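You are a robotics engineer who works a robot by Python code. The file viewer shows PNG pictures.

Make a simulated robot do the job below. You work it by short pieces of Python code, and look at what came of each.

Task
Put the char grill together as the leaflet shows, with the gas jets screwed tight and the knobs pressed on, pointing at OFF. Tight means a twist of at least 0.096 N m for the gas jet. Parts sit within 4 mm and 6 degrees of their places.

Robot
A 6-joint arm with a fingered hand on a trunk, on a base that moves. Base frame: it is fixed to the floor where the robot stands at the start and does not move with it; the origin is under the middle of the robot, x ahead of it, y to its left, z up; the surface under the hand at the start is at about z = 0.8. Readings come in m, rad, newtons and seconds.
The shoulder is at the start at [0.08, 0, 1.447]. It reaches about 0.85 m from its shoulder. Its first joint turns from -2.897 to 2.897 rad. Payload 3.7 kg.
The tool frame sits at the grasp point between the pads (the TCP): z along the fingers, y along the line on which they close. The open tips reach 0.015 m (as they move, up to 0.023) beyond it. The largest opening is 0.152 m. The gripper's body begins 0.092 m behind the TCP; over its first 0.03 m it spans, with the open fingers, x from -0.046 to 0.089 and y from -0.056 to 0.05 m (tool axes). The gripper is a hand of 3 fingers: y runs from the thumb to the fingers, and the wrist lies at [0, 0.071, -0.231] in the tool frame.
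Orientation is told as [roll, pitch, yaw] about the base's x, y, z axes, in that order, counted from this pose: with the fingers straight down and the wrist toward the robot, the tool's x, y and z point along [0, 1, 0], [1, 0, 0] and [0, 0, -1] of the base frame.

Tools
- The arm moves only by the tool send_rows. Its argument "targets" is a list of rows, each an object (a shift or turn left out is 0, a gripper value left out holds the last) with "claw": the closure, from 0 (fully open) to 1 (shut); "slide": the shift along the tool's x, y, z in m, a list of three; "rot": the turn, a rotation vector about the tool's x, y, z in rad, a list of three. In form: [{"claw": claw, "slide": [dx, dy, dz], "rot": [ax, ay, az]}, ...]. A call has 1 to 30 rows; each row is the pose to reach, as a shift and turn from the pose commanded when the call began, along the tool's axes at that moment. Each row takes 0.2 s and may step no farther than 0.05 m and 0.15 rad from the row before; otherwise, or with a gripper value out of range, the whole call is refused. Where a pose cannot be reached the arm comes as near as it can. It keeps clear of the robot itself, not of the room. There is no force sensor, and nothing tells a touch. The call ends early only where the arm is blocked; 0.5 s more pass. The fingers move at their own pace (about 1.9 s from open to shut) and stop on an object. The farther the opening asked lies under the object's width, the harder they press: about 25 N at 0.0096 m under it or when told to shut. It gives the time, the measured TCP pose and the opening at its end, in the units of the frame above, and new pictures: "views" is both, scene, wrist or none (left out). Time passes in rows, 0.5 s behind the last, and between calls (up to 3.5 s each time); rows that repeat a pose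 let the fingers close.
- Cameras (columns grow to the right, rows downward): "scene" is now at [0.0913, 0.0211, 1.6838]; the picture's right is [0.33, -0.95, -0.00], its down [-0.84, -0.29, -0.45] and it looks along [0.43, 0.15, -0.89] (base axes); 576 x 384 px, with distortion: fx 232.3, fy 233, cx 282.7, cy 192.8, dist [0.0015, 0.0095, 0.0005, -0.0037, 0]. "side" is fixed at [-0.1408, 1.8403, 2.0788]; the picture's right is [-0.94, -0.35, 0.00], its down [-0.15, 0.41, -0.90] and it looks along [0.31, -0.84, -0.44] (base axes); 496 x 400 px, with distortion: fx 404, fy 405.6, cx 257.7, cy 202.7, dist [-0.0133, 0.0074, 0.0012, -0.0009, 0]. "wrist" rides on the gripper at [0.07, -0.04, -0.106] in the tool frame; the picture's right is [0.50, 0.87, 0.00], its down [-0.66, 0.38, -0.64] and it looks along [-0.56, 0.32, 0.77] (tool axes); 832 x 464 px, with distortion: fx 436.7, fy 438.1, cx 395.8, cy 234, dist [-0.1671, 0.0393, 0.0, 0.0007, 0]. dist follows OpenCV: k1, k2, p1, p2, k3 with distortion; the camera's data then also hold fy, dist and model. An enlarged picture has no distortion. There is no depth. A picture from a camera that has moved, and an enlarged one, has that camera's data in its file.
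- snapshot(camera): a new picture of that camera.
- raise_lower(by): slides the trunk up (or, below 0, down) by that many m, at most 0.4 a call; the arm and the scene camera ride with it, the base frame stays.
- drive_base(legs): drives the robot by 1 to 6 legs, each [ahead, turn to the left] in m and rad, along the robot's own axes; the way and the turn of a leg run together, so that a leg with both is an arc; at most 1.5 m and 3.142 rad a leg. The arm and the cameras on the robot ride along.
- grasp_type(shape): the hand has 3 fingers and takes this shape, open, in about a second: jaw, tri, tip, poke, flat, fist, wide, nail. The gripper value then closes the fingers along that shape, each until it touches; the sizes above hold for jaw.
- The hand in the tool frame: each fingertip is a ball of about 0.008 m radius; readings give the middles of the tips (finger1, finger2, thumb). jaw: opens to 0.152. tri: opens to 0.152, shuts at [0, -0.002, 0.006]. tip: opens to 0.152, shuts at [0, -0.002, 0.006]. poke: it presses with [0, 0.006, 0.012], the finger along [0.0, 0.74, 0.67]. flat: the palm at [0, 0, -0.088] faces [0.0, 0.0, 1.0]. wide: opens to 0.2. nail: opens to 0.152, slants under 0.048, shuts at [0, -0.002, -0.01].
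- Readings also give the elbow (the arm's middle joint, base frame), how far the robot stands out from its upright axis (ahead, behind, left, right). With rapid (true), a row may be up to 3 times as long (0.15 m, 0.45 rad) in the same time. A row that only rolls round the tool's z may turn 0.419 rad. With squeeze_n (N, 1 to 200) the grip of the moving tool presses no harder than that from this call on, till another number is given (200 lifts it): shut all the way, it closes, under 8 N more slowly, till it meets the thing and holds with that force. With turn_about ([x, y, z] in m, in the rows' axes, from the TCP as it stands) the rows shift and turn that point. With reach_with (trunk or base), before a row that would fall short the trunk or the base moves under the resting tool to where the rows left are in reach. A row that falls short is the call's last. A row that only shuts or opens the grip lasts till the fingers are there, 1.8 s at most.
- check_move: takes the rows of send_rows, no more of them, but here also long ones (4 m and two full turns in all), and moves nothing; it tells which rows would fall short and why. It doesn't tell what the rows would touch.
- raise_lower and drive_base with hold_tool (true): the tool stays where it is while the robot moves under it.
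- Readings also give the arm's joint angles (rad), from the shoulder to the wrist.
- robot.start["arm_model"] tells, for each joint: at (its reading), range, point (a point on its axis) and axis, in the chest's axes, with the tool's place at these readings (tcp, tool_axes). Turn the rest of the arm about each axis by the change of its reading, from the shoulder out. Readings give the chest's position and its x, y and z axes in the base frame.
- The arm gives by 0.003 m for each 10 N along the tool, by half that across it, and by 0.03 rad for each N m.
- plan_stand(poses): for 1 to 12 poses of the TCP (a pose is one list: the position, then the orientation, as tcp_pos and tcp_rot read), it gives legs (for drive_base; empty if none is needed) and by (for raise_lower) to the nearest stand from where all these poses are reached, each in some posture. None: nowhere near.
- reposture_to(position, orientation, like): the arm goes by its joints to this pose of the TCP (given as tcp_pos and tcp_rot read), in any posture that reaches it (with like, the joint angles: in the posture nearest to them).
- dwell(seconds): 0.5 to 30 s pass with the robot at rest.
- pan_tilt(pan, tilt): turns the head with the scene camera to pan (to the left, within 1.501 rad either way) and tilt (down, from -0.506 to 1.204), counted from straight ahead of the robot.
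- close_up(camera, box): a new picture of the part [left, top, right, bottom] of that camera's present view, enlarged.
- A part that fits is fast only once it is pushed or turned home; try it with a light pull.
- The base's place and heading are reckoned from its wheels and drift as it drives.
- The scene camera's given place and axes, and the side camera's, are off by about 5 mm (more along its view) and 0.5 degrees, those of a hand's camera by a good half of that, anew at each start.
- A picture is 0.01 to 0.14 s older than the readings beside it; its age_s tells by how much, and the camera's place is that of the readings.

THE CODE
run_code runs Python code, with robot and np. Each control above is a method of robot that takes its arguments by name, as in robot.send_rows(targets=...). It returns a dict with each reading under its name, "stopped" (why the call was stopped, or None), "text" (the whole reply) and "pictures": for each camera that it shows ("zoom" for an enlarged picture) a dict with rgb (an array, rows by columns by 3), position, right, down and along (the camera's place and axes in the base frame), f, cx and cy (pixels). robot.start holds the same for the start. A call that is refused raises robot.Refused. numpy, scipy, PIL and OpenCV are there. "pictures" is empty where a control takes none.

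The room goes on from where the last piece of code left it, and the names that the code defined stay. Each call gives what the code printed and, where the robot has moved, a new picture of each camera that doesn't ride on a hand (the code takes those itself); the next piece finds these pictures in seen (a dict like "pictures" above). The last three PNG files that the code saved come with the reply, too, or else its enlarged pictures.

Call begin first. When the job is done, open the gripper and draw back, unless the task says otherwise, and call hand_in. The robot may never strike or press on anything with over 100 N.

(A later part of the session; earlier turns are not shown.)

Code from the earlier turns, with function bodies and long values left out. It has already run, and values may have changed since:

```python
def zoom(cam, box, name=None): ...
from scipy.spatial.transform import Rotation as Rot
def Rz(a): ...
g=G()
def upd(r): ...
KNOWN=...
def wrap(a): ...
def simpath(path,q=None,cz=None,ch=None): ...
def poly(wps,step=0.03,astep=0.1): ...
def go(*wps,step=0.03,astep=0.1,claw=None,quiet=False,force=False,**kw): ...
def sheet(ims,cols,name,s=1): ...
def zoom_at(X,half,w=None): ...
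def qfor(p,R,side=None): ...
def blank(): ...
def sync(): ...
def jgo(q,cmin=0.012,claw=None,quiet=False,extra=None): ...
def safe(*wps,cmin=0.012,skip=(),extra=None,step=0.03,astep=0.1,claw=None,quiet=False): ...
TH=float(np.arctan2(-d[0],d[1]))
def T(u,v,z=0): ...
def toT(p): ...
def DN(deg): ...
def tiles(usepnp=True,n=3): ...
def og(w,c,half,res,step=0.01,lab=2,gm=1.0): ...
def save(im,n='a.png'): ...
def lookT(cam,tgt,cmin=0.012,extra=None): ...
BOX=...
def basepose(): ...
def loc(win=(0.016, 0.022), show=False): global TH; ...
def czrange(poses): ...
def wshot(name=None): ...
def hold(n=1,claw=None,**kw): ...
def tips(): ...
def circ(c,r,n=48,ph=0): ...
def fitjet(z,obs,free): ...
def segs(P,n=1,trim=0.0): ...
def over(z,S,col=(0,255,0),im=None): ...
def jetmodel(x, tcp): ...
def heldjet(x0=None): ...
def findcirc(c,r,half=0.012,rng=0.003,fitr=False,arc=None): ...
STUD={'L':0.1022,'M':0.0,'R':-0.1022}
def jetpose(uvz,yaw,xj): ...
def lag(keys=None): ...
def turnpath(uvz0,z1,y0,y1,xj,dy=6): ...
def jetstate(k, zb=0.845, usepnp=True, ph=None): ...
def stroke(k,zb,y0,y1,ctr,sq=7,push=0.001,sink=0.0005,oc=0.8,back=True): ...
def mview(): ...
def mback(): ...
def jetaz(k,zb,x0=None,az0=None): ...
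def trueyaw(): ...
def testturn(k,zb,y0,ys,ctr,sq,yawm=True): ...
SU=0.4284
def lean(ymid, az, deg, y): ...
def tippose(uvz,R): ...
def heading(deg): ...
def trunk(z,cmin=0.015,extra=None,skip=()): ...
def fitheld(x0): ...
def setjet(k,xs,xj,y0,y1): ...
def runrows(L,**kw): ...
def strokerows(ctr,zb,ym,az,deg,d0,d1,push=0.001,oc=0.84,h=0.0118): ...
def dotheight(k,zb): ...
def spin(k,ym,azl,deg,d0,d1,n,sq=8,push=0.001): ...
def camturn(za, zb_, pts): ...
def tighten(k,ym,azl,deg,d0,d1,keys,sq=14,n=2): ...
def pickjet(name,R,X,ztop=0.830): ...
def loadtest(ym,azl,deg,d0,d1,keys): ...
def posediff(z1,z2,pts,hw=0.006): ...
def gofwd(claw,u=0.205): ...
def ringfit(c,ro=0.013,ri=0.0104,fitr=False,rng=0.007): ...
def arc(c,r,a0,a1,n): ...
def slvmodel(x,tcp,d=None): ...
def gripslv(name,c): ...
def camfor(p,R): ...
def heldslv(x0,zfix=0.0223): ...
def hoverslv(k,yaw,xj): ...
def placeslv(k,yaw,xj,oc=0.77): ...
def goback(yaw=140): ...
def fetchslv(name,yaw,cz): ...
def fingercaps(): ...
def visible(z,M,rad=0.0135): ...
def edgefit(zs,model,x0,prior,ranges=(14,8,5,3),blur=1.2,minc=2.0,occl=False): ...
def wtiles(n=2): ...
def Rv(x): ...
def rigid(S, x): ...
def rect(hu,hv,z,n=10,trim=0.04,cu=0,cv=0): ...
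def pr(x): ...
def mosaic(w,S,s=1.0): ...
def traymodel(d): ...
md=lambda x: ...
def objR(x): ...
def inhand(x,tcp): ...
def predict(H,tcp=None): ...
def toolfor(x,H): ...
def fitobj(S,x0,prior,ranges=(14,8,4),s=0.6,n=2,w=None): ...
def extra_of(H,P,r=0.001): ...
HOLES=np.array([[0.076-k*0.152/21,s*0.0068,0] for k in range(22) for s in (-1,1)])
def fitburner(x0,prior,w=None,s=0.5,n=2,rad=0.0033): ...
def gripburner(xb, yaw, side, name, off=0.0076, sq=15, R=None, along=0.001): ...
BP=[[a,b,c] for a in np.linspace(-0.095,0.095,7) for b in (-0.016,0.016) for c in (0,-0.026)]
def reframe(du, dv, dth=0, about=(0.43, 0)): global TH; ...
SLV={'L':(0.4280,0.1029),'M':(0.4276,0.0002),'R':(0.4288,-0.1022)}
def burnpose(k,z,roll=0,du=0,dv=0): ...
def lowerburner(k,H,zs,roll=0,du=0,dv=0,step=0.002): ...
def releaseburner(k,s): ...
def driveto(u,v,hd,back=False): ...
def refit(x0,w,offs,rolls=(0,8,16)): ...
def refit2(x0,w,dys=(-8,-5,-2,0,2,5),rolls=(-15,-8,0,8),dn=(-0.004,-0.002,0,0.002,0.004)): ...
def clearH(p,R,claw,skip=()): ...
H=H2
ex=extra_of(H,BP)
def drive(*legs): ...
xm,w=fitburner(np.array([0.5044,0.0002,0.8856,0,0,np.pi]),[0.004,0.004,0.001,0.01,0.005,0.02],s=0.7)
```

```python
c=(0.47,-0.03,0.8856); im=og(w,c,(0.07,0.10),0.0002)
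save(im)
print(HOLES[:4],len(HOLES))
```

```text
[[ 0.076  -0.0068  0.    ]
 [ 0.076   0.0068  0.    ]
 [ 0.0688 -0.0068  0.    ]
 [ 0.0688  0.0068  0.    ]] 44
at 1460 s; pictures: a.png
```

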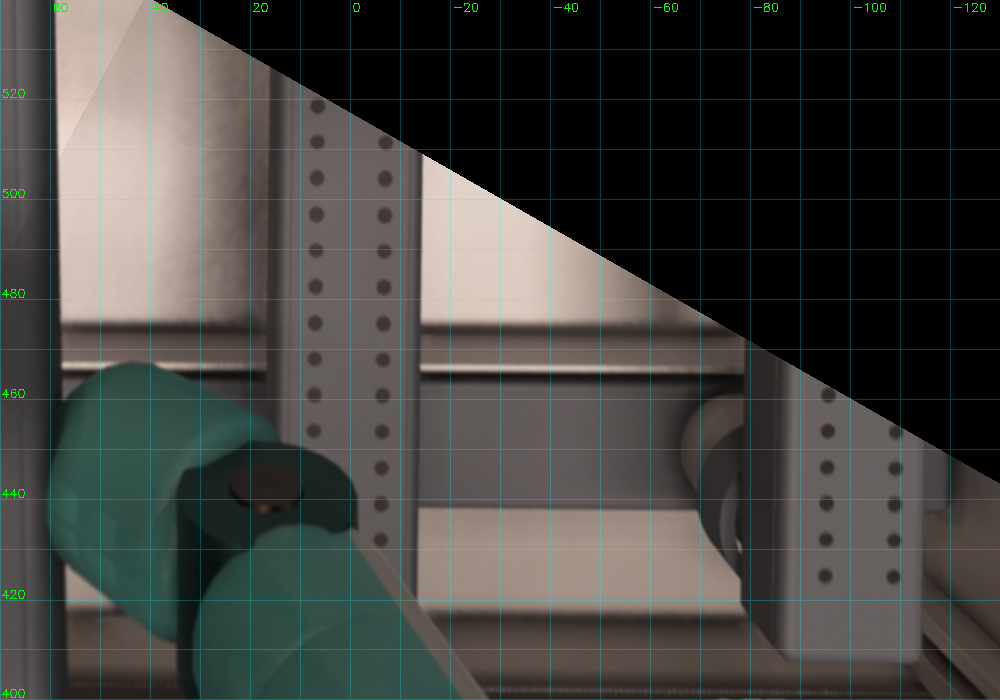

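```python
xm,_=fitburner(np.array([0.5008,0.0,0.8856,0,0,np.pi-0.01]),[0.004,0.004,0.0005,0.01,0.005,0.02],w=w,s=0)
xr,_=fitburner(np.array([0.5007,-0.1028,0.8856,0,0,np.pi-0.01]),[0.004,0.004,0.0005,0.01,0.005,0.02],w=w,s=0)
reframe(xm[0]-0.5044,xm[1]-0.0002,np.degrees(wrap(xm[5]-np.pi)),about=(0.5044,0.0002))
safe((T(0.46,0.02,0.975),DN(-150)),extra=ex)
xs,q,o=ringfit((SU,STUD['L'],0.868),0.0126,0.0103,fitr=True,rng=0.004); print(xs,q); save(o)
wshot('b.png')
```

```text
burner [500.7  -0.2 885.7] mm, [  0.13   0.17 179.32] deg n 20 rows 2-12 res 0.03 sd [0.1 0.1 0.4 6.8 3.4 1.2]
burner [ 500.7 -103.   885.8] mm, [  0.03   0.07 179.19] deg n 8 rows 0-4 res 0.03 sd [0.3 0.4 0.5 6.8 3.7 3.5]
at T [0.4614 0.0187 0.9736] yaw -150.1 d [ 1.4 -1.3 -1.4] da [-4.  1. -1.] w 0.0343 cz 1.4525
[0.4291 0.1024 0.0111 0.0103] (0.82, 11)
at 1462 s; pictures: scene, side, a.png, b.png
```

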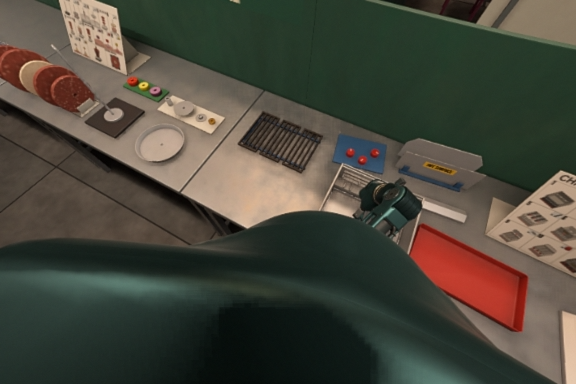

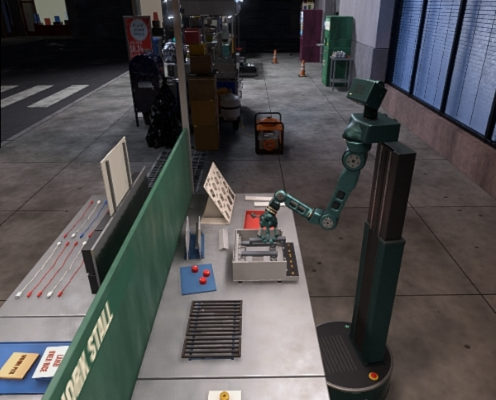

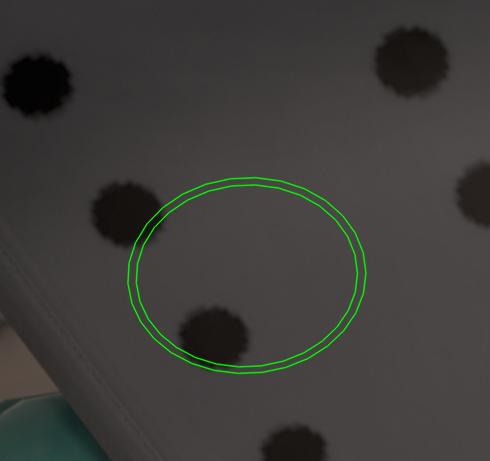

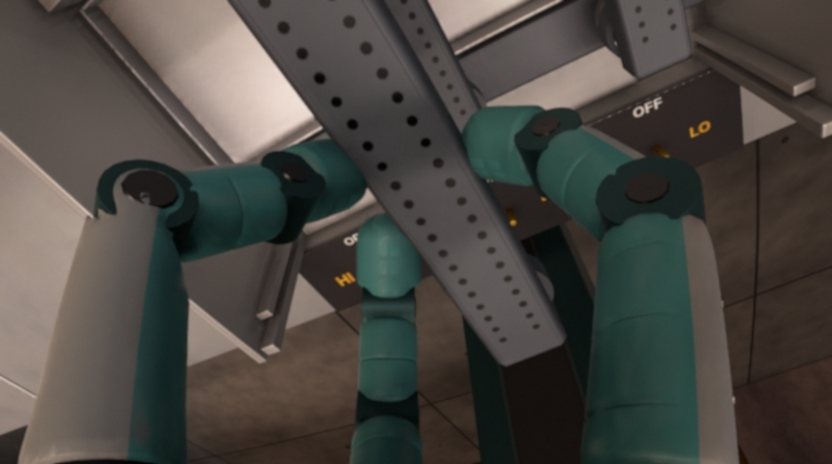

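```python
safe((T(0.395,0.015,0.98),DN(-150)),extra=ex)
wshot('b.png')
xs,q,o=ringfit((SU,STUD['L'],0.868),0.0126,0.0103,fitr=True,rng=0.004); print(xs,q); save(o)
```

```text
at T [0.394  0.0155 0.9809] yaw -150.1 d [-1.   0.5  0.9] da [-2. -5. -1.] w 0.0343 cz 1.4525
[0.4293 0.1023 0.0126 0.0103] (0.02, 60)
at 1463 s; pictures: scene, side, b.png, a.png
```

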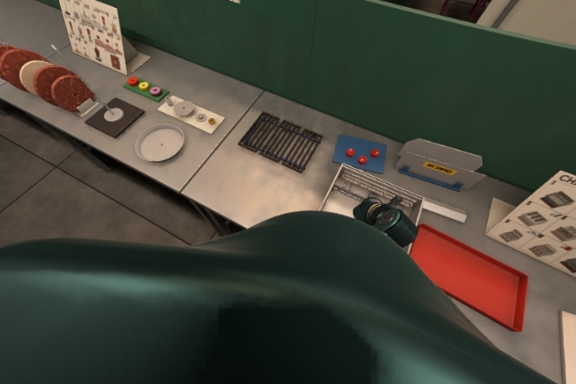

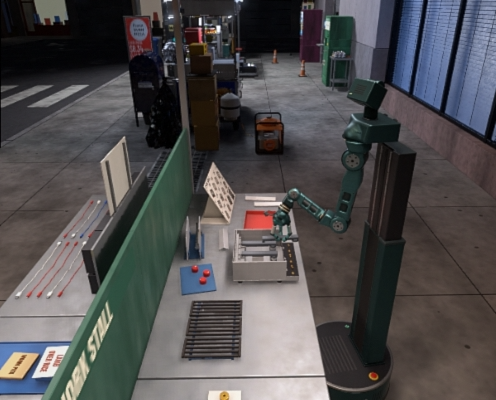

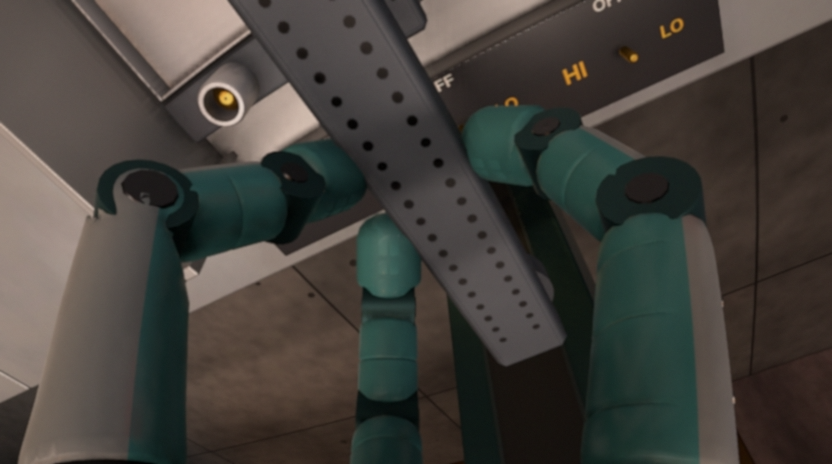

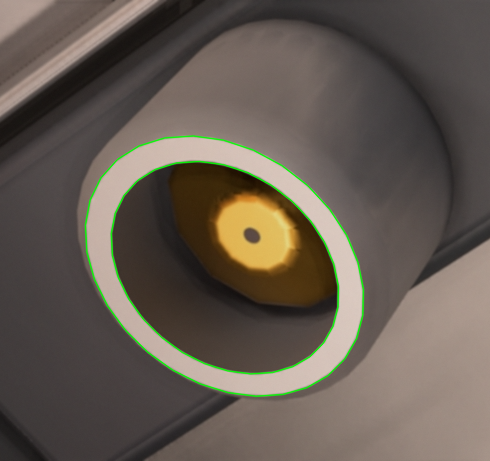

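```python
SLV['L']=(0.4289,0.1025)
x,w=fitburner(predict(H),[0.003,0.003,0.002,0.05,0.03,0.03],s=0); H=inhand(x,w['tcp']); ex=extra_of(H,BP)
print(H[0]*1000, np.degrees(Rot.from_matrix(H[1]).as_euler('xyz')),tips())
roll=-6
P=[toolfor(burnpose('L',z,roll),H) for z in (0.98,0.93,0.886)]
print(czrange(P)); print(clearH(*P[2],0.8))
safe(P[0],extra=ex)
print(simpath(poly(P[1:],0.01,0.05)))
blank()
```

```text
burner [398.4   1.7 982. ] mm, [  -3.03   -1.84 -178.7 ] deg n 26 rows 0-18 res 0.04 sd [0.1 0.  0.1 5.2 1.9 0.7]
[13.5261  3.4481 -1.8577] [176.9595   1.8847 118.6785] tips [[28.3, 16.9, 7.0], [-12.4, 6.6, 4.6], [0.7, -15.9, 2.4]] circle c [9.8 4.5] r 22.3 w 34.3
[(1.27, 0.05), (1.28, 0.08), (1.29, 0.11), (1.3, 0.14), (1.31, 0.17), (1.32, 0.19), (1.33, 0.21), (1.34, 0.22), (1.35, 0.24), (1.36, 0.25), (1.37, 0.26), (1.38, 0.28), (1.39, 0.29), (1.4, 0.31), (1.41, 0.32), (1.42, 0.33), (1.43, 0.35), (1.44, 0.36), (1.45, 0.38), (1.46, 0.39), (1.47, 0.41), (1.48, 0.42)]
[('wallL', (2.6, 14)), ('drip', (26.0, 5)), ('bM', (43.9, 8)), ('manif', (45.6, 11))]
at T [0.5013 0.1139 0.9789] yaw -151.3 d [-0.8  0.   0.2] da [ 2. -4.  3.] w 0.0345 cz 1.4515
{'bad': [], 'marg': 0.393, 'elbowz': 1.121, 'jump': 0.03, 'q': array([ 0.26,  0.17,  0.  ,  1.49,  0.47, -1.06,  2.46])}
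at 1464 s; pictures: scene, side, a.png
```

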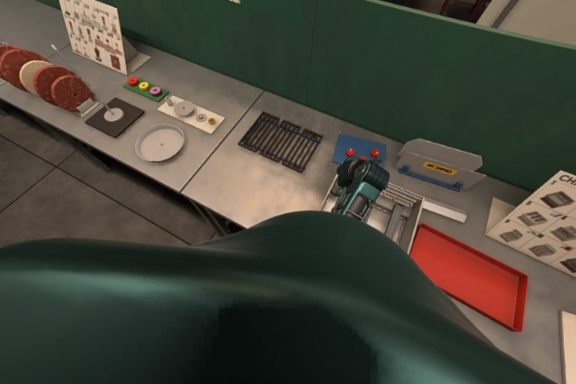

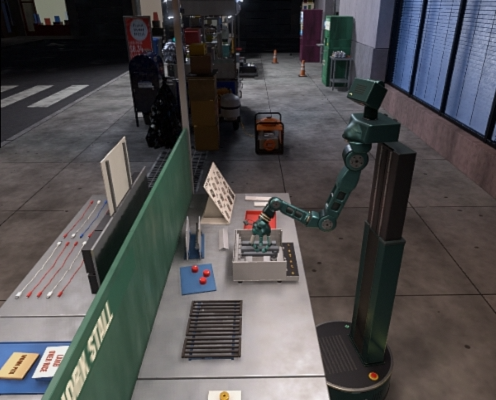

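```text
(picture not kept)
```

```python
roll=-7
go(toolfor(burnpose('L',0.92,roll),H),step=0.01,astep=0.03)
x,w=fitburner(predict(H),[0.003,0.003,0.002,0.05,0.03,0.03],s=0); H=inhand(x,w['tcp']); print(tips())
x,w=lowerburner('L',H,[0.902],roll,step=0.004)
print(pr(burnpose('L',0.902,roll)))
mosaic(w,rigid(rect(0.0945,0.0148,-0.002,10)+segs(circ([0.076,0,-0.026],0.0177,24)),x),0.7)
```

```text
at T [0.502  0.1116 0.9202] yaw -151.3 d [-0.1 -1.9  1.2] da [-2. -4.  3.] w 0.0345 cz 1.4515
burner [505.7  99.5 920.2] mm, [  -7.03   -0.33 -179.86] deg n 26 rows 0-18 res 0.03 sd [0.1 0.1 0.1 5.2 1.8 0.8]
tips [[28.3, 16.9, 7.0], [-12.4, 6.6, 4.6], [0.7, -15.9, 2.4]] circle c [9.8 4.5] r 22.3 w 34.5
at T [0.5021 0.1144 0.9007] yaw -151.3 d [ 0.1  0.7 -0.3] da [-1.  3.  5.] w 0.0345 cz 1.4525
burner [505.5 100.1 902. ] mm, [ -7.    -0.05 180.01] deg n 26 rows 0-18 res 0.03 sd [0.1 0.1 0.1 5.2 1.8 0.8]
   in-hand change [ 0. -0. -0.] [ 0. -0.  0.]
[505.5  99.9 902. ] mm, [ -7.   0. 180.] deg
at 1468 s; pictures: scene, side, a.png
```

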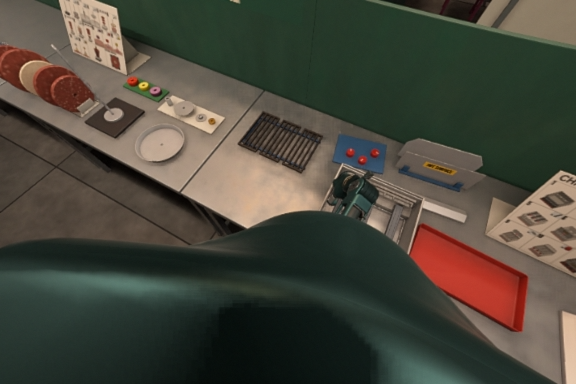

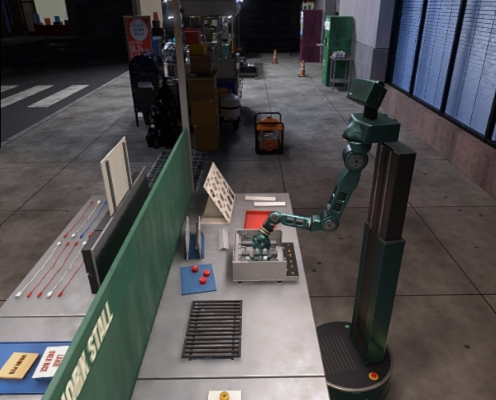

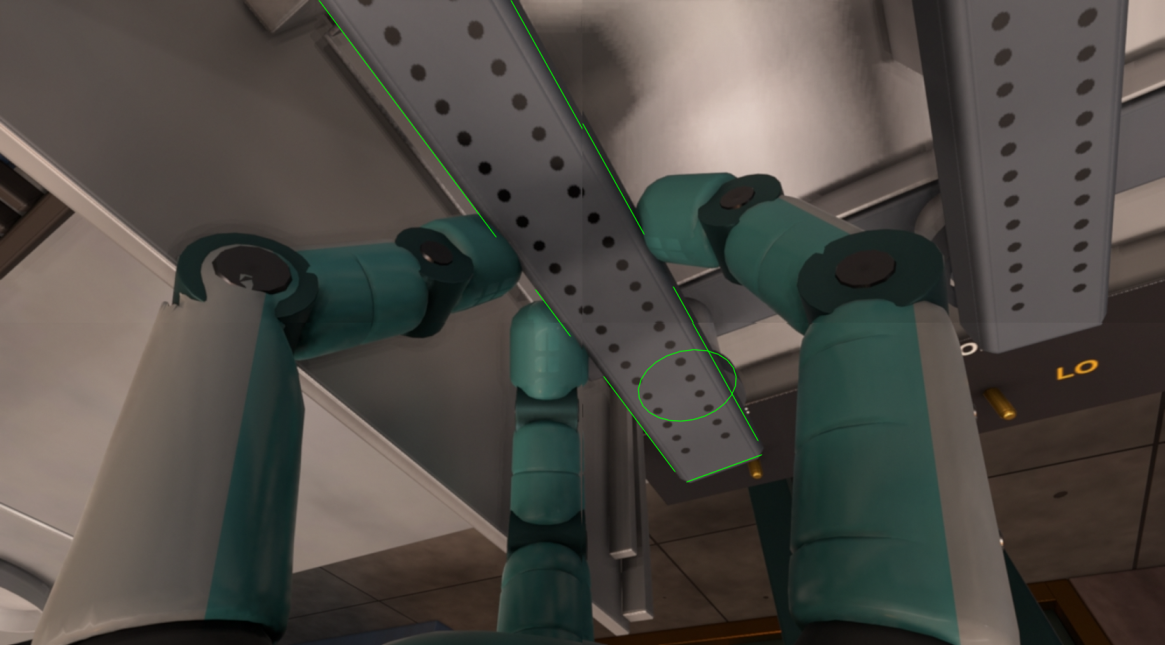

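```python
xm,_=fitburner(np.array([0.5044,0.0002,0.8856,0,0,np.pi]),[0.004,0.004,0.0005,0.01,0.005,0.02],w=w,s=0)
if np.abs(xm[:2]-[0.5044,0.0002]).max()<0.0015:
    g.free=False
    x,w=lowerburner('L',H,[0.893,0.889,0.886],roll)
    print(tips())
mosaic(w,rigid(rect(0.0945,0.0148,-0.002,10)+segs(circ([0.076,0,-0.026],0.0177,24)),x),0.7)
```

```text
burner [504.7   0.8 885.5] mm, [ -0.12   0.17 179.87] deg n 20 rows 0-10 res 0.02 sd [0.2 0.2 0.3 4.5 2.5 1.5]
at T [0.503  0.1136 0.8921] yaw -151.3 d [ 1.  -0.   0.1] da [1. 3. 4.] w 0.0345 cz 1.4525
burner [506.  100.  893.1] mm, [ -7.03  -0.25 180.25] deg n 26 rows 0-18 res 0.03 sd [0.1 0.1 0.1 5.2 1.8 0.8]
   in-hand change [0. 0. 0.] [-0.  -0.1  0. ]
at T [0.5019 0.1133 0.8873] yaw -151.3 d [-0.1 -0.4 -0.7] da [1. 3. 4.] w 0.0345 cz 1.4525
burner [505.8  99.9 889. ] mm, [ -7.02  -0.28 180.29] deg n 26 rows 0-18 res 0.03 sd [0.1 0.1 0.1 5.3 1.8 0.8]
   in-hand change [ 0. -0.  0.] [ 0.  -0.1  0. ]
at T [0.5027 0.1133 0.885 ] yaw -151.2 d [ 0.7 -0.4 -0. ] da [-2.  0.  6.] w 0.0345 cz 1.4525
burner [506.4  99.1 886.2] mm, [ -6.9   -0.14 180.28] deg n 26 rows 0-18 res 0.03 sd [0.1 0.1 0.1 5.3 1.8 0.8]
   in-hand change [0. 0. 0.] [ 0.  -0.1  0. ]
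tips [[28.3, 16.9, 7.0], [-12.4, 6.6, 4.6], [0.7, -15.9, 2.4]] circle c [9.8 4.5] r 22.3 w 34.5
at 1470 s; pictures: scene, side, a.png
```

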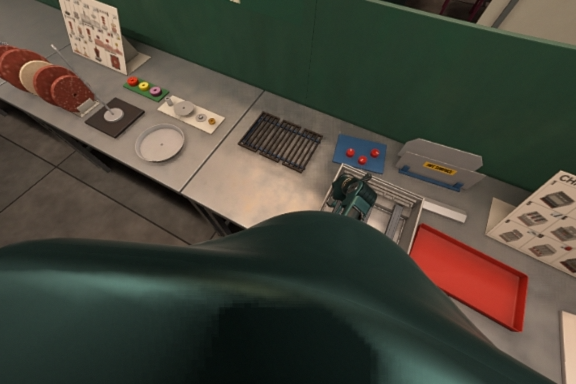

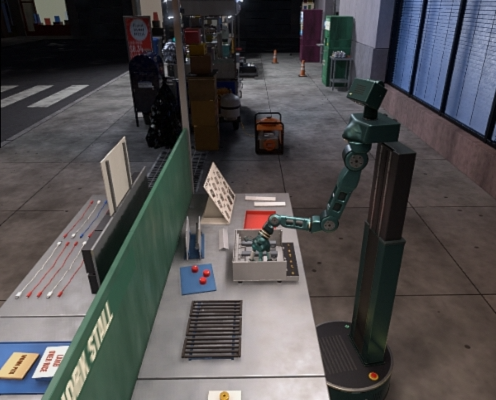

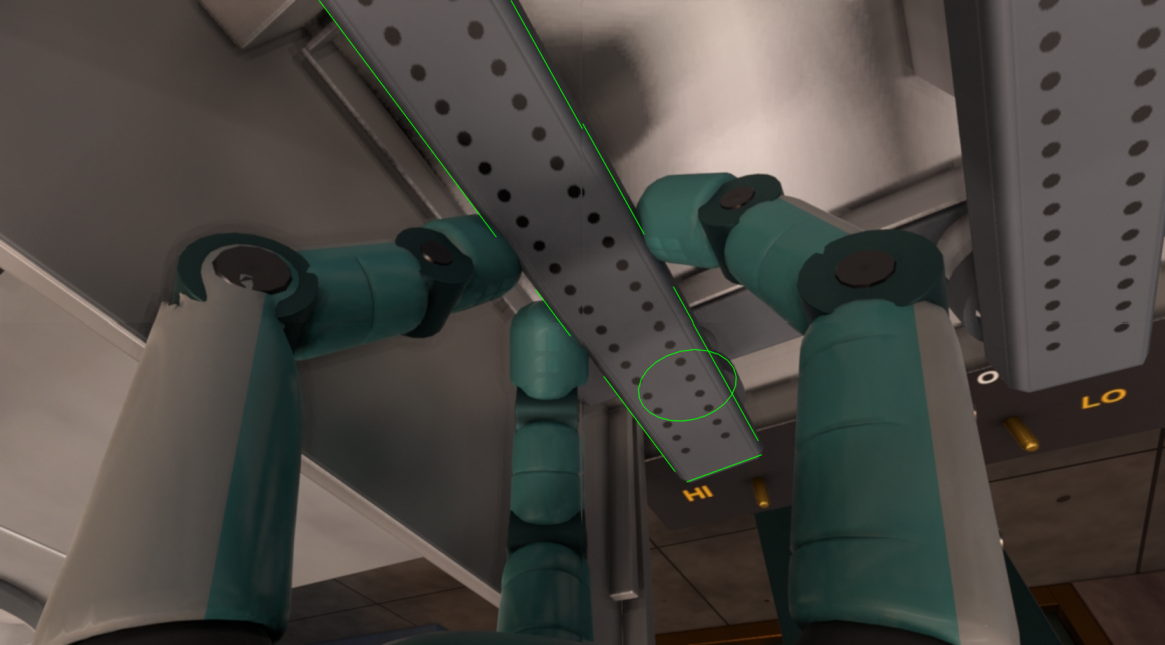

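```python
print(clearH(g.p+[0,0,0.001]+Rz(TH)@[0,-0.004,0],g.R,0.65))
releaseburner('L',-1)
```

```text
[('wallL', (4.1, 14)), ('drip', (26.1, 5)), ('bM', (35.2, 7)), ('manif', (40.2, 11))]
tips [[30.0, 16.3, 6.1], [-31.6, 17.7, 5.8], [0.2, -35.1, 6.0]] circle c [-1.2  0. ] r 35.2 w 53.1
burner [504.6 102.5 886.3] mm, [ -0.29   0.1  180.64] deg n 25 rows 0-19 res 0.03 sd [0.  0.1 0.2 6.9 2.1 0.9]
at 1474 s; pictures: scene, side, a.png
```

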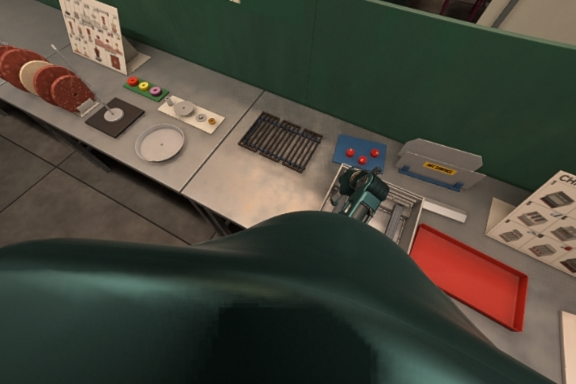

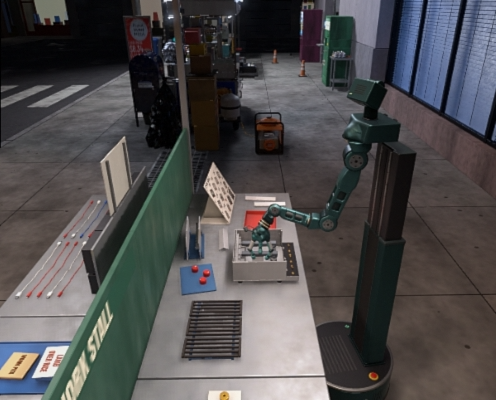

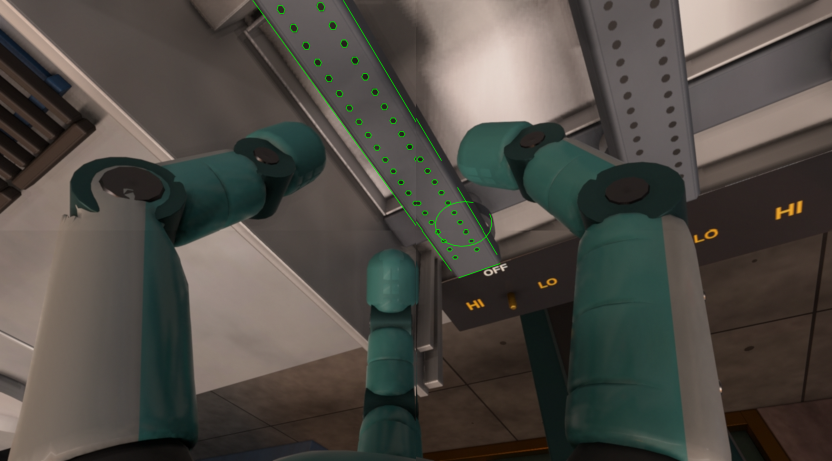

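```python
safe((T(0.50,0.08,1.03),DN(-150)),cmin=0.004)
hold(1,0.0)
safe((T(0.345,0.03,1.04),DN(-140)))
loc()
V1=tiles(True,3)
save(V1['rgb'],'b.png')
ims=[og(V1,(0.385,s*0.145,0.915),(0.03,0.03),0.0001,0.005,2) for s in (1,-1)]
sheet(ims,2,'a.png'); print(toT(V1['position']))
```

```text
at T [0.5006 0.0786 1.0301] yaw -150.2 d [ 0.6 -1.4  0.1] da [ 2.  1. -3.] w 0.0528 cz 1.4514
at T [0.3467 0.0308 1.0401] yaw -140.1 d [1.7 0.8 0.1] da [ 2. -5. -2.] w 0.1515 cz 1.4514
loc n 2 shift mm [-0.  -2.1] rot deg 0.34 res 0.01 scale 0.9998
loc n 3 shift mm [0. 0.] rot deg 0.02 res 0.04 scale 0.9994
pnp n 3 rms 0.026 shift [ 0.  -0.1 -0.1] rot [ 0.6 -0.   0.2]
[0.4179 0.0028 1.1451]
at 1479 s; pictures: scene, side, b.png, a.png
```

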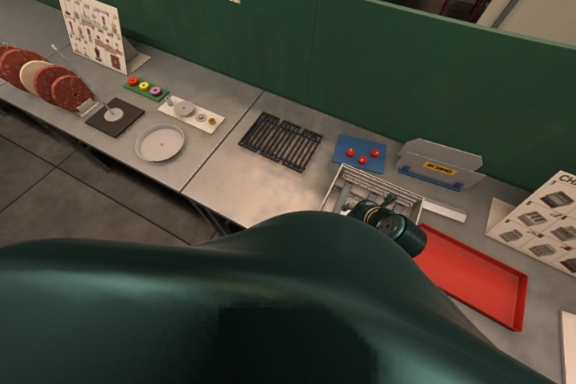

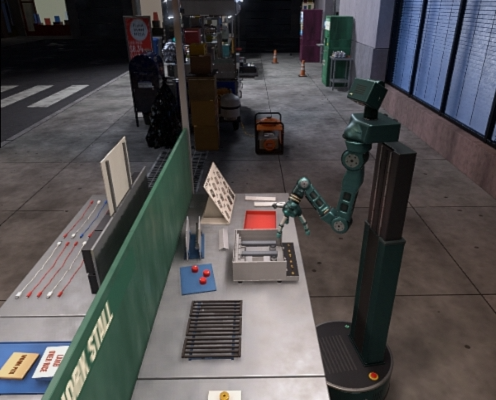

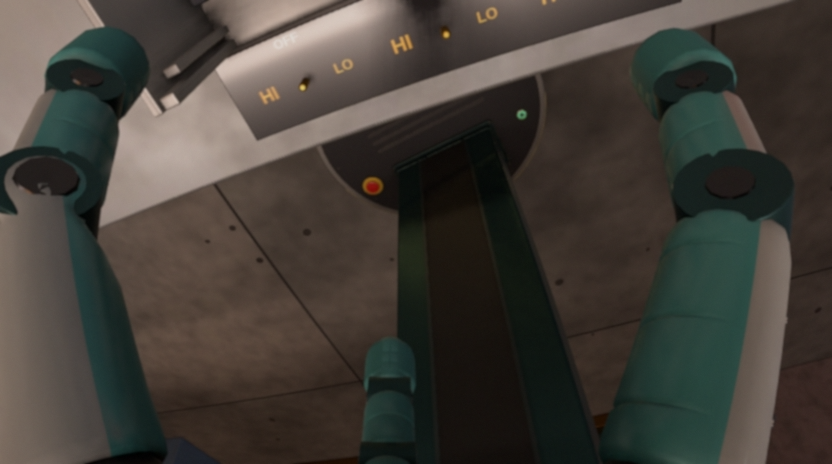

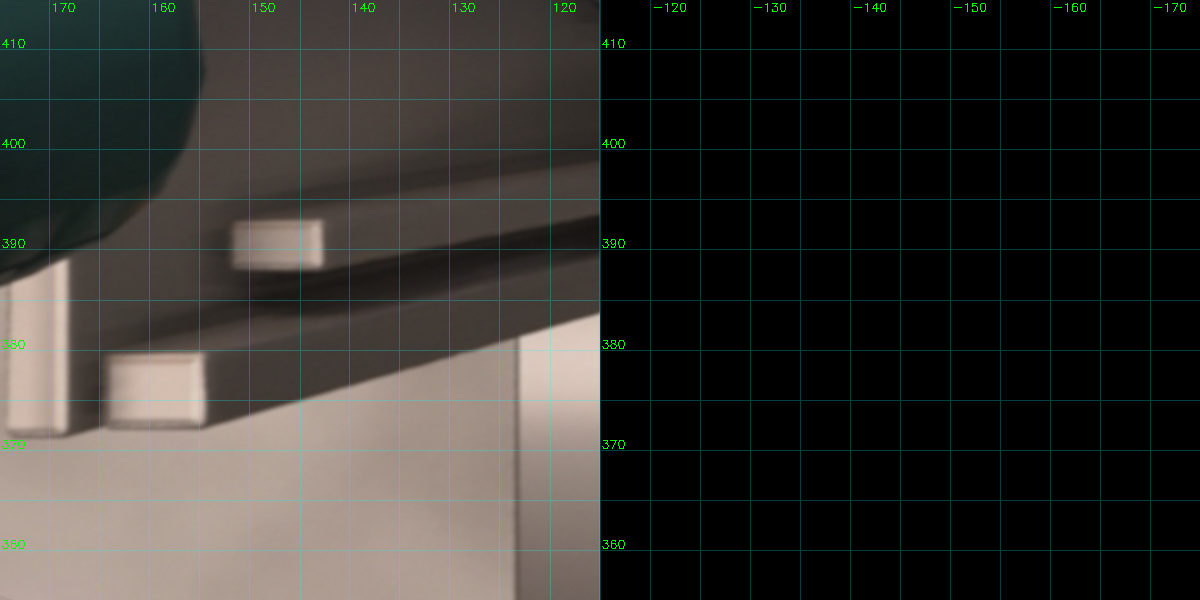

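```python
safe((T(0.39,0.0,1.06),DN(-122)),claw=0.85)
hold(4)
V2=tiles(True,3); print(toT(V2['position']))
save(V2['rgb'],'b.png')
ims=[og(V2,(0.38,s*0.153,0.915),(0.025,0.025),0.0001,0.005,2) for s in (1,-1)]
sheet(ims,2,'a.png')
```

```text
Traceback (most recent call last):
  File "code163", line 1, in <module>
    safe((T(0.39,0.0,1.06),DN(-122)),claw=0.85)
    ~~~~^^^^^^^^^^^^^^^^^^^^^^^^^^^^^^^^^^^^^^^
  File "code35", line 56, in safe
    return go(*wps,step=step,astep=astep,claw=claw,quiet=quiet)
  File "code12", line 5, in go
    if (s['bad'] or s['jump']>0.6) and not force: raise RuntimeError('plan: %s'%s)
                                                  ^^^^^^^^^^^^^^^^^^^^^^^^^^^^^^^^
RuntimeError: plan: {'bad': [1, 2, 3], 'marg': -0.132, 'elbowz': 1.112, 'jump': 0.06, 'q': array([ 0.7 ,  0.23,  0.  ,  2.14,  0.87, -2.14,  2.17])}
at 1479 s; pictures: none, as the robot has not moved
```

```python
hold(1,0.85)
lookT((0.47,0.0,1.15),(0.33,0.0,0.93))
V2=tiles(True,3); print(toT(V2['position']))
save(V2['rgb'],'b.png')
ims=[og(V2,(0.38,s*0.153,0.915),(0.025,0.025),0.0001,0.005,2) for s in (1,-1)]
sheet(ims,2,'a.png')
```

```text
at T [ 0.4024 -0.0032  1.0327] yaw -129.7 d [-1.3 -2.1 -1.5] da [-0. -1. -3.] w 0.0232 cz 1.4514
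pnp n 4 rms 0.011 shift [-1.5 -1.2 -0.1] rot [-0.1  0.1 -1. ]
[ 0.4654 -0.0039  1.1484]
at 1484 s; pictures: scene, side, b.png, a.png
```

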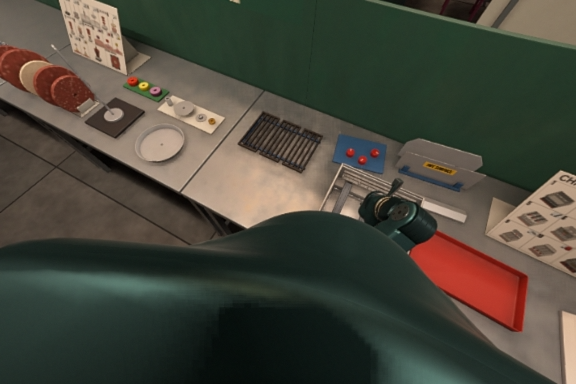

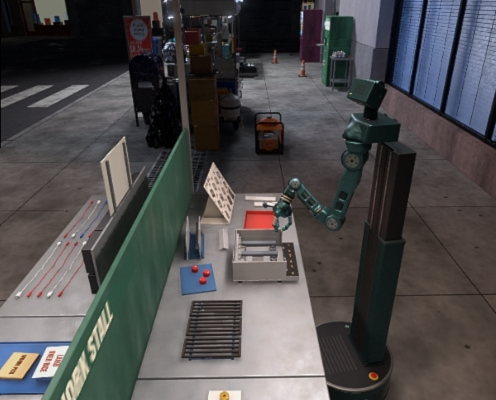

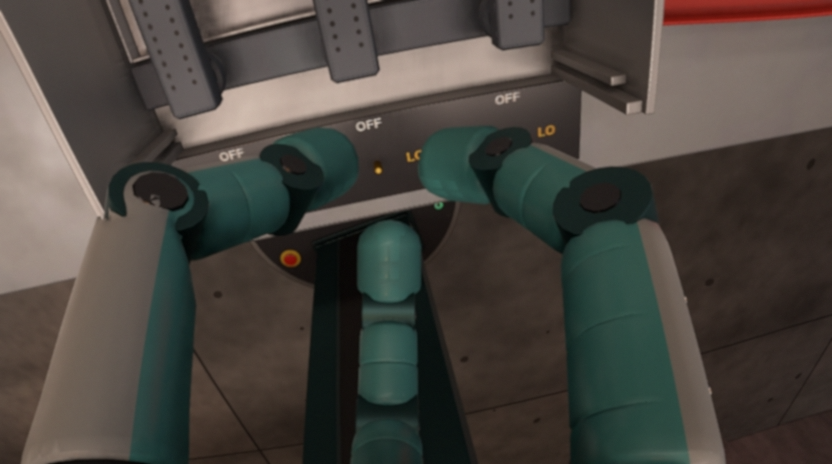

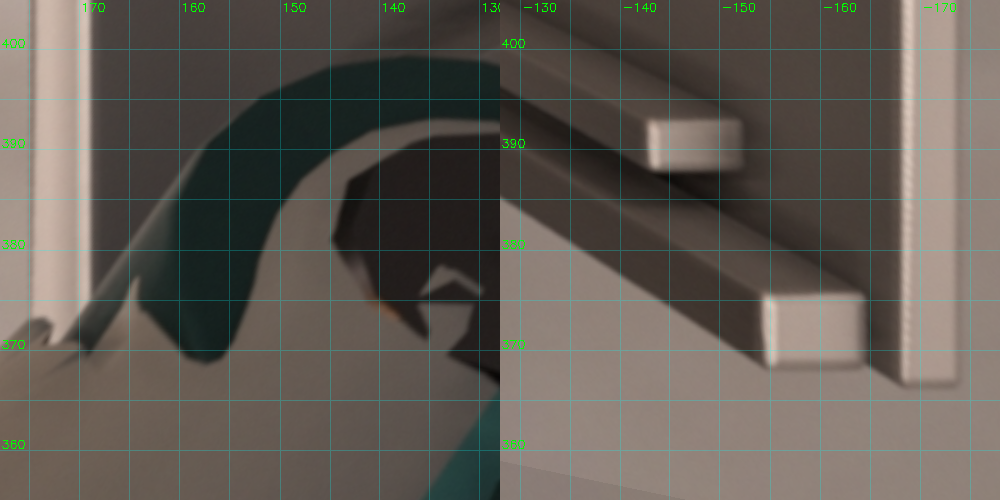

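```python
BOX['wallL']=([0.3757,0.152,0.8],[0.64,0.1575,0.9375]); BOX['wallR']=([0.3757,-0.1575,0.8],[0.64,-0.152,0.9375]); BOX['wallB']=([0.6265,-0.1575,0.8],[0.64,0.1575,0.9375])
BOX['postLi']=([0.388,0.1425,0.8],[0.393,0.152,0.915]); BOX['postRi']=([0.388,-0.152,0.8],[0.393,-0.1425,0.915])
BOX['postLo']=([0.3757,0.1425,0.8],[0.383,0.152,0.934]); BOX['postRo']=([0.3757,-0.152,0.8],[0.383,-0.1425,0.934])
safe((T(0.47,0.12,1.07),DN(-140)))
driveto(0.195,-0.12,0)
print(g.r['joint angles'])
```

```text
at T [0.4694 0.1199 1.0711] yaw -140.2 d [-0.6 -0.1  1.1] da [-2.  5. -3.] w 0.0232 cz 1.4514
base (array([0.0006, 0.0898]), np.float64(-46.99537807303843)) stopped None tcp [ 0.2855 -0.2837  1.0708]
base (array([ 0.1903, -0.1159]), np.float64(-47.05267385255151)) stopped None tcp [ 0.475  -0.4887  1.0723]
base (array([ 0.1902, -0.1175]), np.float64(0.6174147023329759)) stopped None tcp [ 0.6604 -0.1584  1.071 ]
[0.248, 0.3, 0.0, 2.084, 0.482, -1.819, 2.623]
at 1493 s; pictures: scene, side
```

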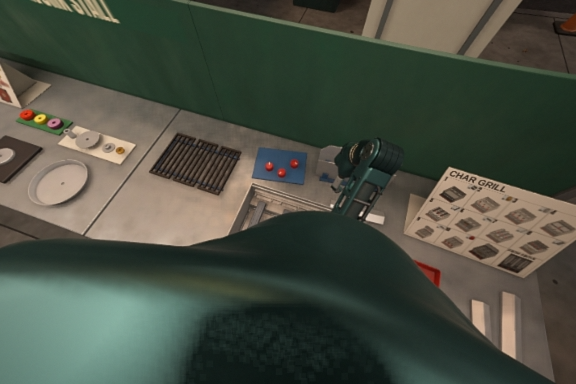

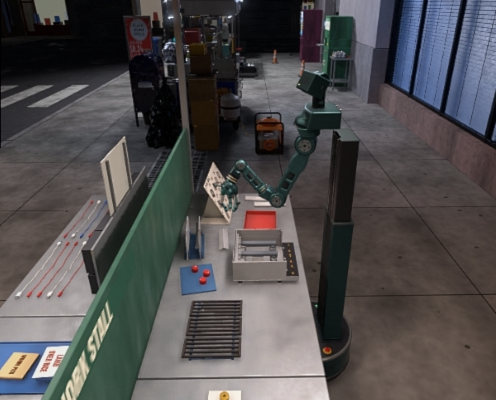

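```python
hold(1,0.0)
lookT((0.62,-0.2,1.08),(0.85,-0.2,0.87))
W1=wtiles(3); print(toT(W1['position']),g.r['joint angles'])
save(W1['rgb'],'b.png')
z=zoom('scene',[405,160,576,280]); save(z['rgb'],'a.png')
```

```text
at T [ 0.7207 -0.1961  0.9932] yaw -58.0 d [-0.5 -1.2  0.2] da [-6.  4. -5.] w 0.151 cz 1.452
[ 0.6226 -0.2024  1.079 ] [0.724, 0.319, 0.0, 1.049, 1.237, -1.897, -0.244]
at 1504 s; pictures: scene, side, b.png, a.png
```

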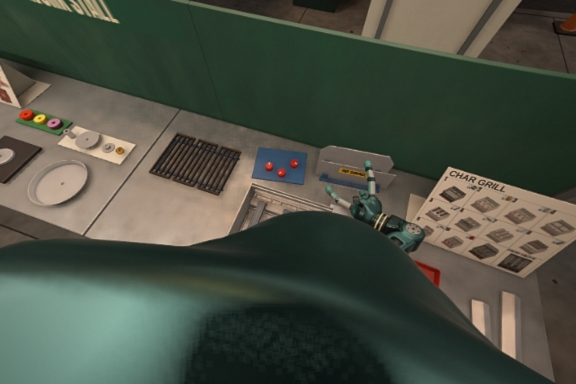

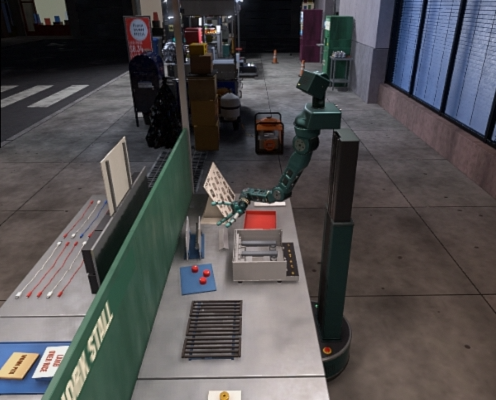

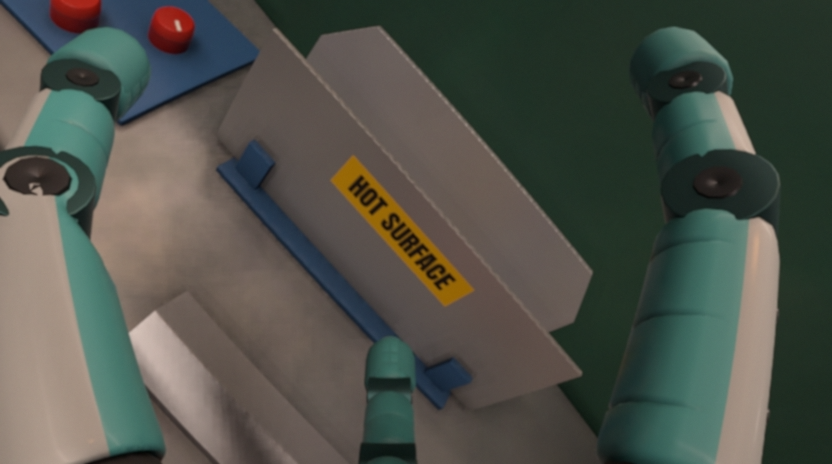

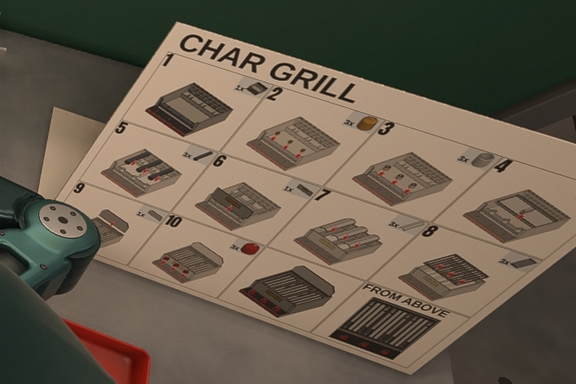

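```python
print(czrange([(T(0.84,-0.2,1.0),DN(-125)),(T(0.85,-0.2,0.91),DN(-120))]))
lookT((0.84,0.10,1.04),(0.86,-0.15,0.86))
W2=wtiles(3); print(toT(W2['position']),g.r['joint angles'])
save(W2['rgb'],'b.png')
z=zoom_at(T(0.84,-0.05,0.87),0.07); save(z['rgb'],'a.png')
```

```text
[(1.12, 0.03), (1.13, 0.04), (1.14, 0.05), (1.15, 0.05), (1.16, 0.06), (1.17, 0.07), (1.18, 0.08), (1.19, 0.09), (1.2, 0.11), (1.21, 0.12), (1.22, 0.13), (1.23, 0.15), (1.24, 0.16), (1.25, 0.17), (1.26, 0.19), (1.27, 0.21), (1.28, 0.22), (1.29, 0.24), (1.3, 0.26), (1.31, 0.28), (1.32, 0.3), (1.33, 0.32), (1.34, 0.29), (1.35, 0.22), (1.36, 0.11)]
Traceback (most recent call last):
  File "code167", line 2, in <module>
    lookT((0.84,0.10,1.04),(0.86,-0.15,0.86))
    ~~~~~^^^^^^^^^^^^^^^^^^^^^^^^^^^^^^^^^^^^
  File "code41", line 20, in lookT
    raise RuntimeError('no look pose %s'%err)
RuntimeError: no look pose [(-0.0016, 'guard', (13, 5)), (-0.0018, 'guard', (14, 5)), (-0.0033, 'guard', (12, 5)), (-0.0044, 'guard', (16, 5)), (-0.0152, 'fpanel', (12, 5)), (-0.0342, 'fpanel', (15, 5)), (-0.0286, 'fpanel', (21, 5))]
at 1504 s; pictures: none, as the robot has not moved
```

```python
jgo(qfor(T(0.70,-0.12,1.06),DN(-140)),claw=0.6)
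trunk(1.33)
safe((T(0.83,-0.10,1.0),DN(-125)))
W2=wtiles(3); print(toT(W2['position']),g.r['joint angles'])
save(W2['rgb'],'b.png')
save(og(W2,(0.85,-0.15,0.916),(0.06,0.15),0.0002))
```

```text
at T [ 0.7004 -0.1209  1.0601] yaw -140.0 d [ 0.3 -1.  -0.1] da [-1. -5. -1.] w 0.0605 cz 1.452
Traceback (most recent call last):
  File "code168", line 2, in <module>
    trunk(1.33)
    ~~~~~^^^^^^
  File "code78", line 7, in trunk
    if by<0 and cl[0]<cmin: raise RuntimeError('trunk close %s'%(cl,))
                            ^^^^^^^^^^^^^^^^^^^^^^^^^^^^^^^^^^^^^^^^^^
RuntimeError: trunk close (0.0109, 'wallB', (0, 12))
at 1513 s; pictures: scene, side
```

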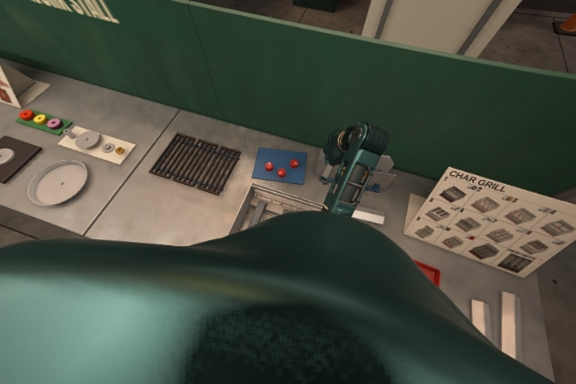

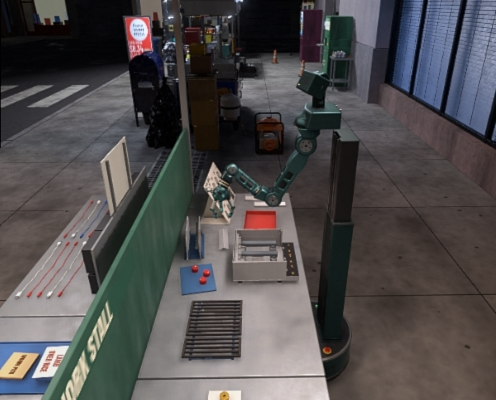

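```python
safe((T(0.82,-0.10,1.11),DN(-130)))
trunk(1.34)
safe((T(0.83,-0.10,1.0),DN(-125)))
W2=wtiles(3); print(toT(W2['position']),g.r['joint angles'])
save(W2['rgb'],'b.png')
save(og(W2,(0.85,-0.15,0.916),(0.06,0.15),0.0002))
```

```text
at T [ 0.821  -0.0977  1.1102] yaw -130.0 d [1.  2.3 0.2] da [ 4. -0.  1.] w 0.0605 cz 1.452
chest 1.3408 tcp [ 0.8215 -0.0994  0.9986]
at T [ 0.8286 -0.1003  0.9992] yaw -125.0 d [-1.4 -0.3 -0.8] da [ 2.  1. -1.] w 0.0605 cz 1.3408
[ 0.907  -0.1091  1.1048] [0.091, 0.822, 0.0, 1.253, 0.593, -1.658, 2.281]
at 1517 s; pictures: scene, side, b.png, a.png
```

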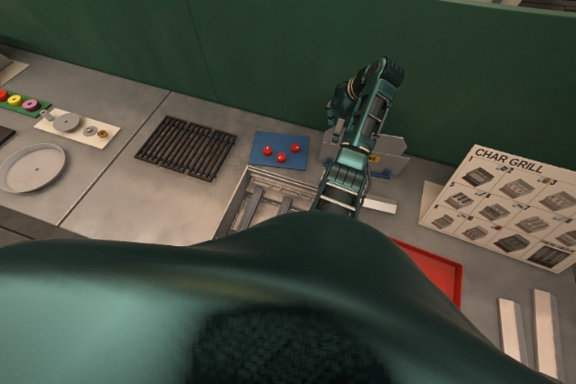

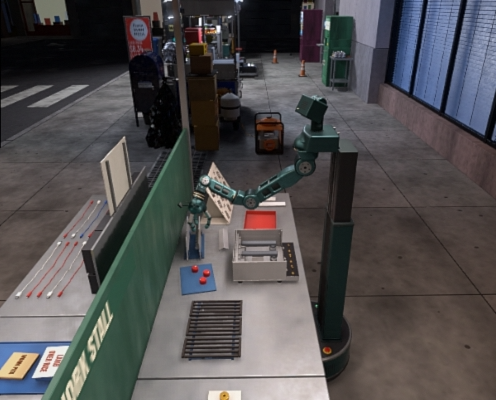

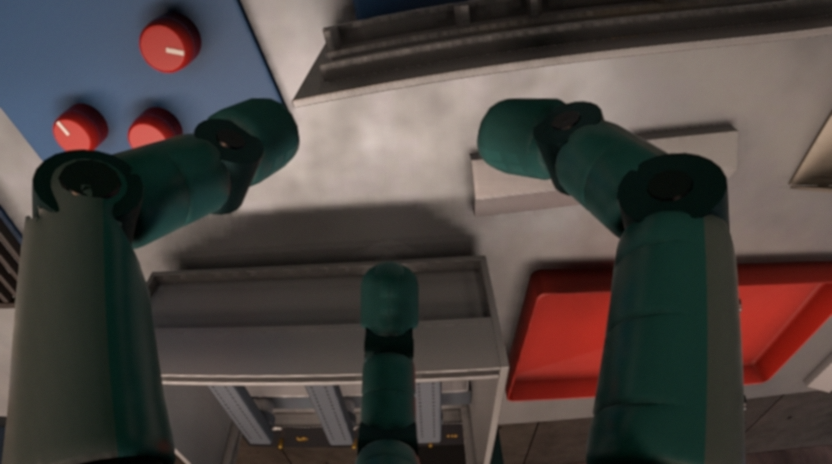

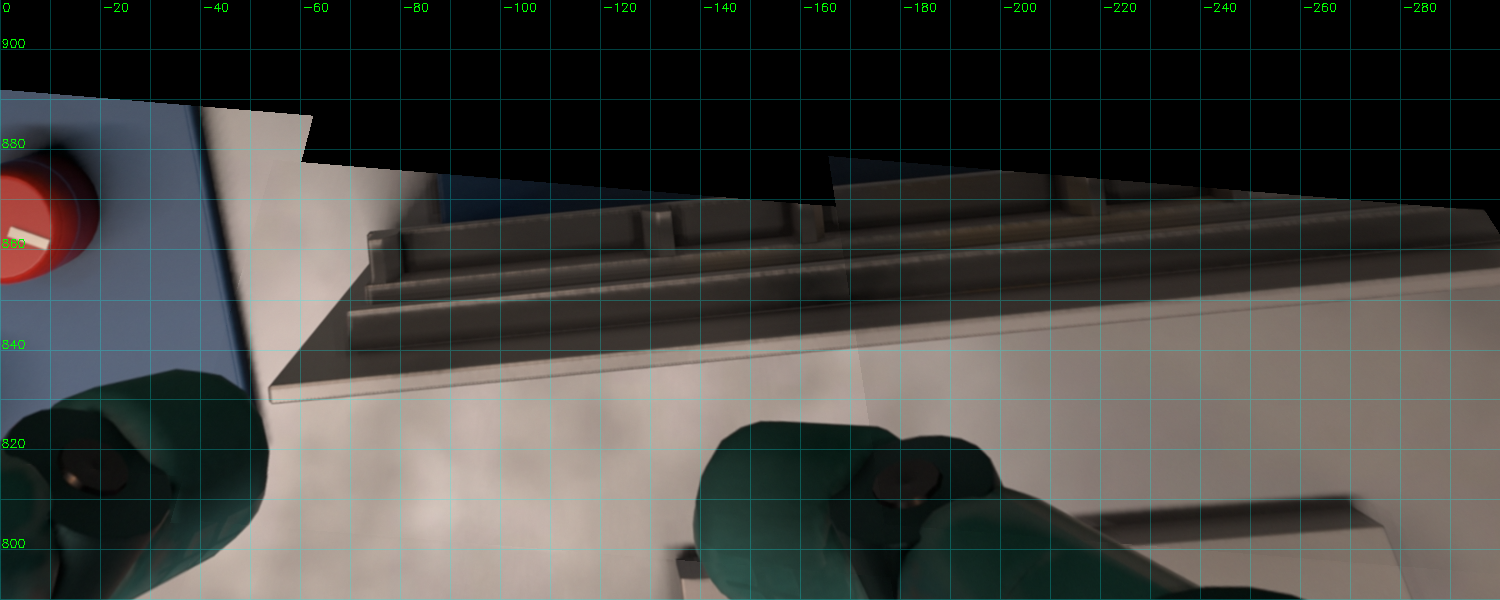

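```python
c=(0.835,-0.06,0.916); c2=(0.86,-0.35,0.916)
sheet([og(W1,c,(0.025,0.025),0.0001,0.005,2,0.7),og(W2,c,(0.025,0.025),0.0001,0.005,2,0.7),og(W1,c2,(0.025,0.025),0.0001,0.005,2,0.7)],3,'a.png')
```

```text
at 1517 s; pictures: a.png
```

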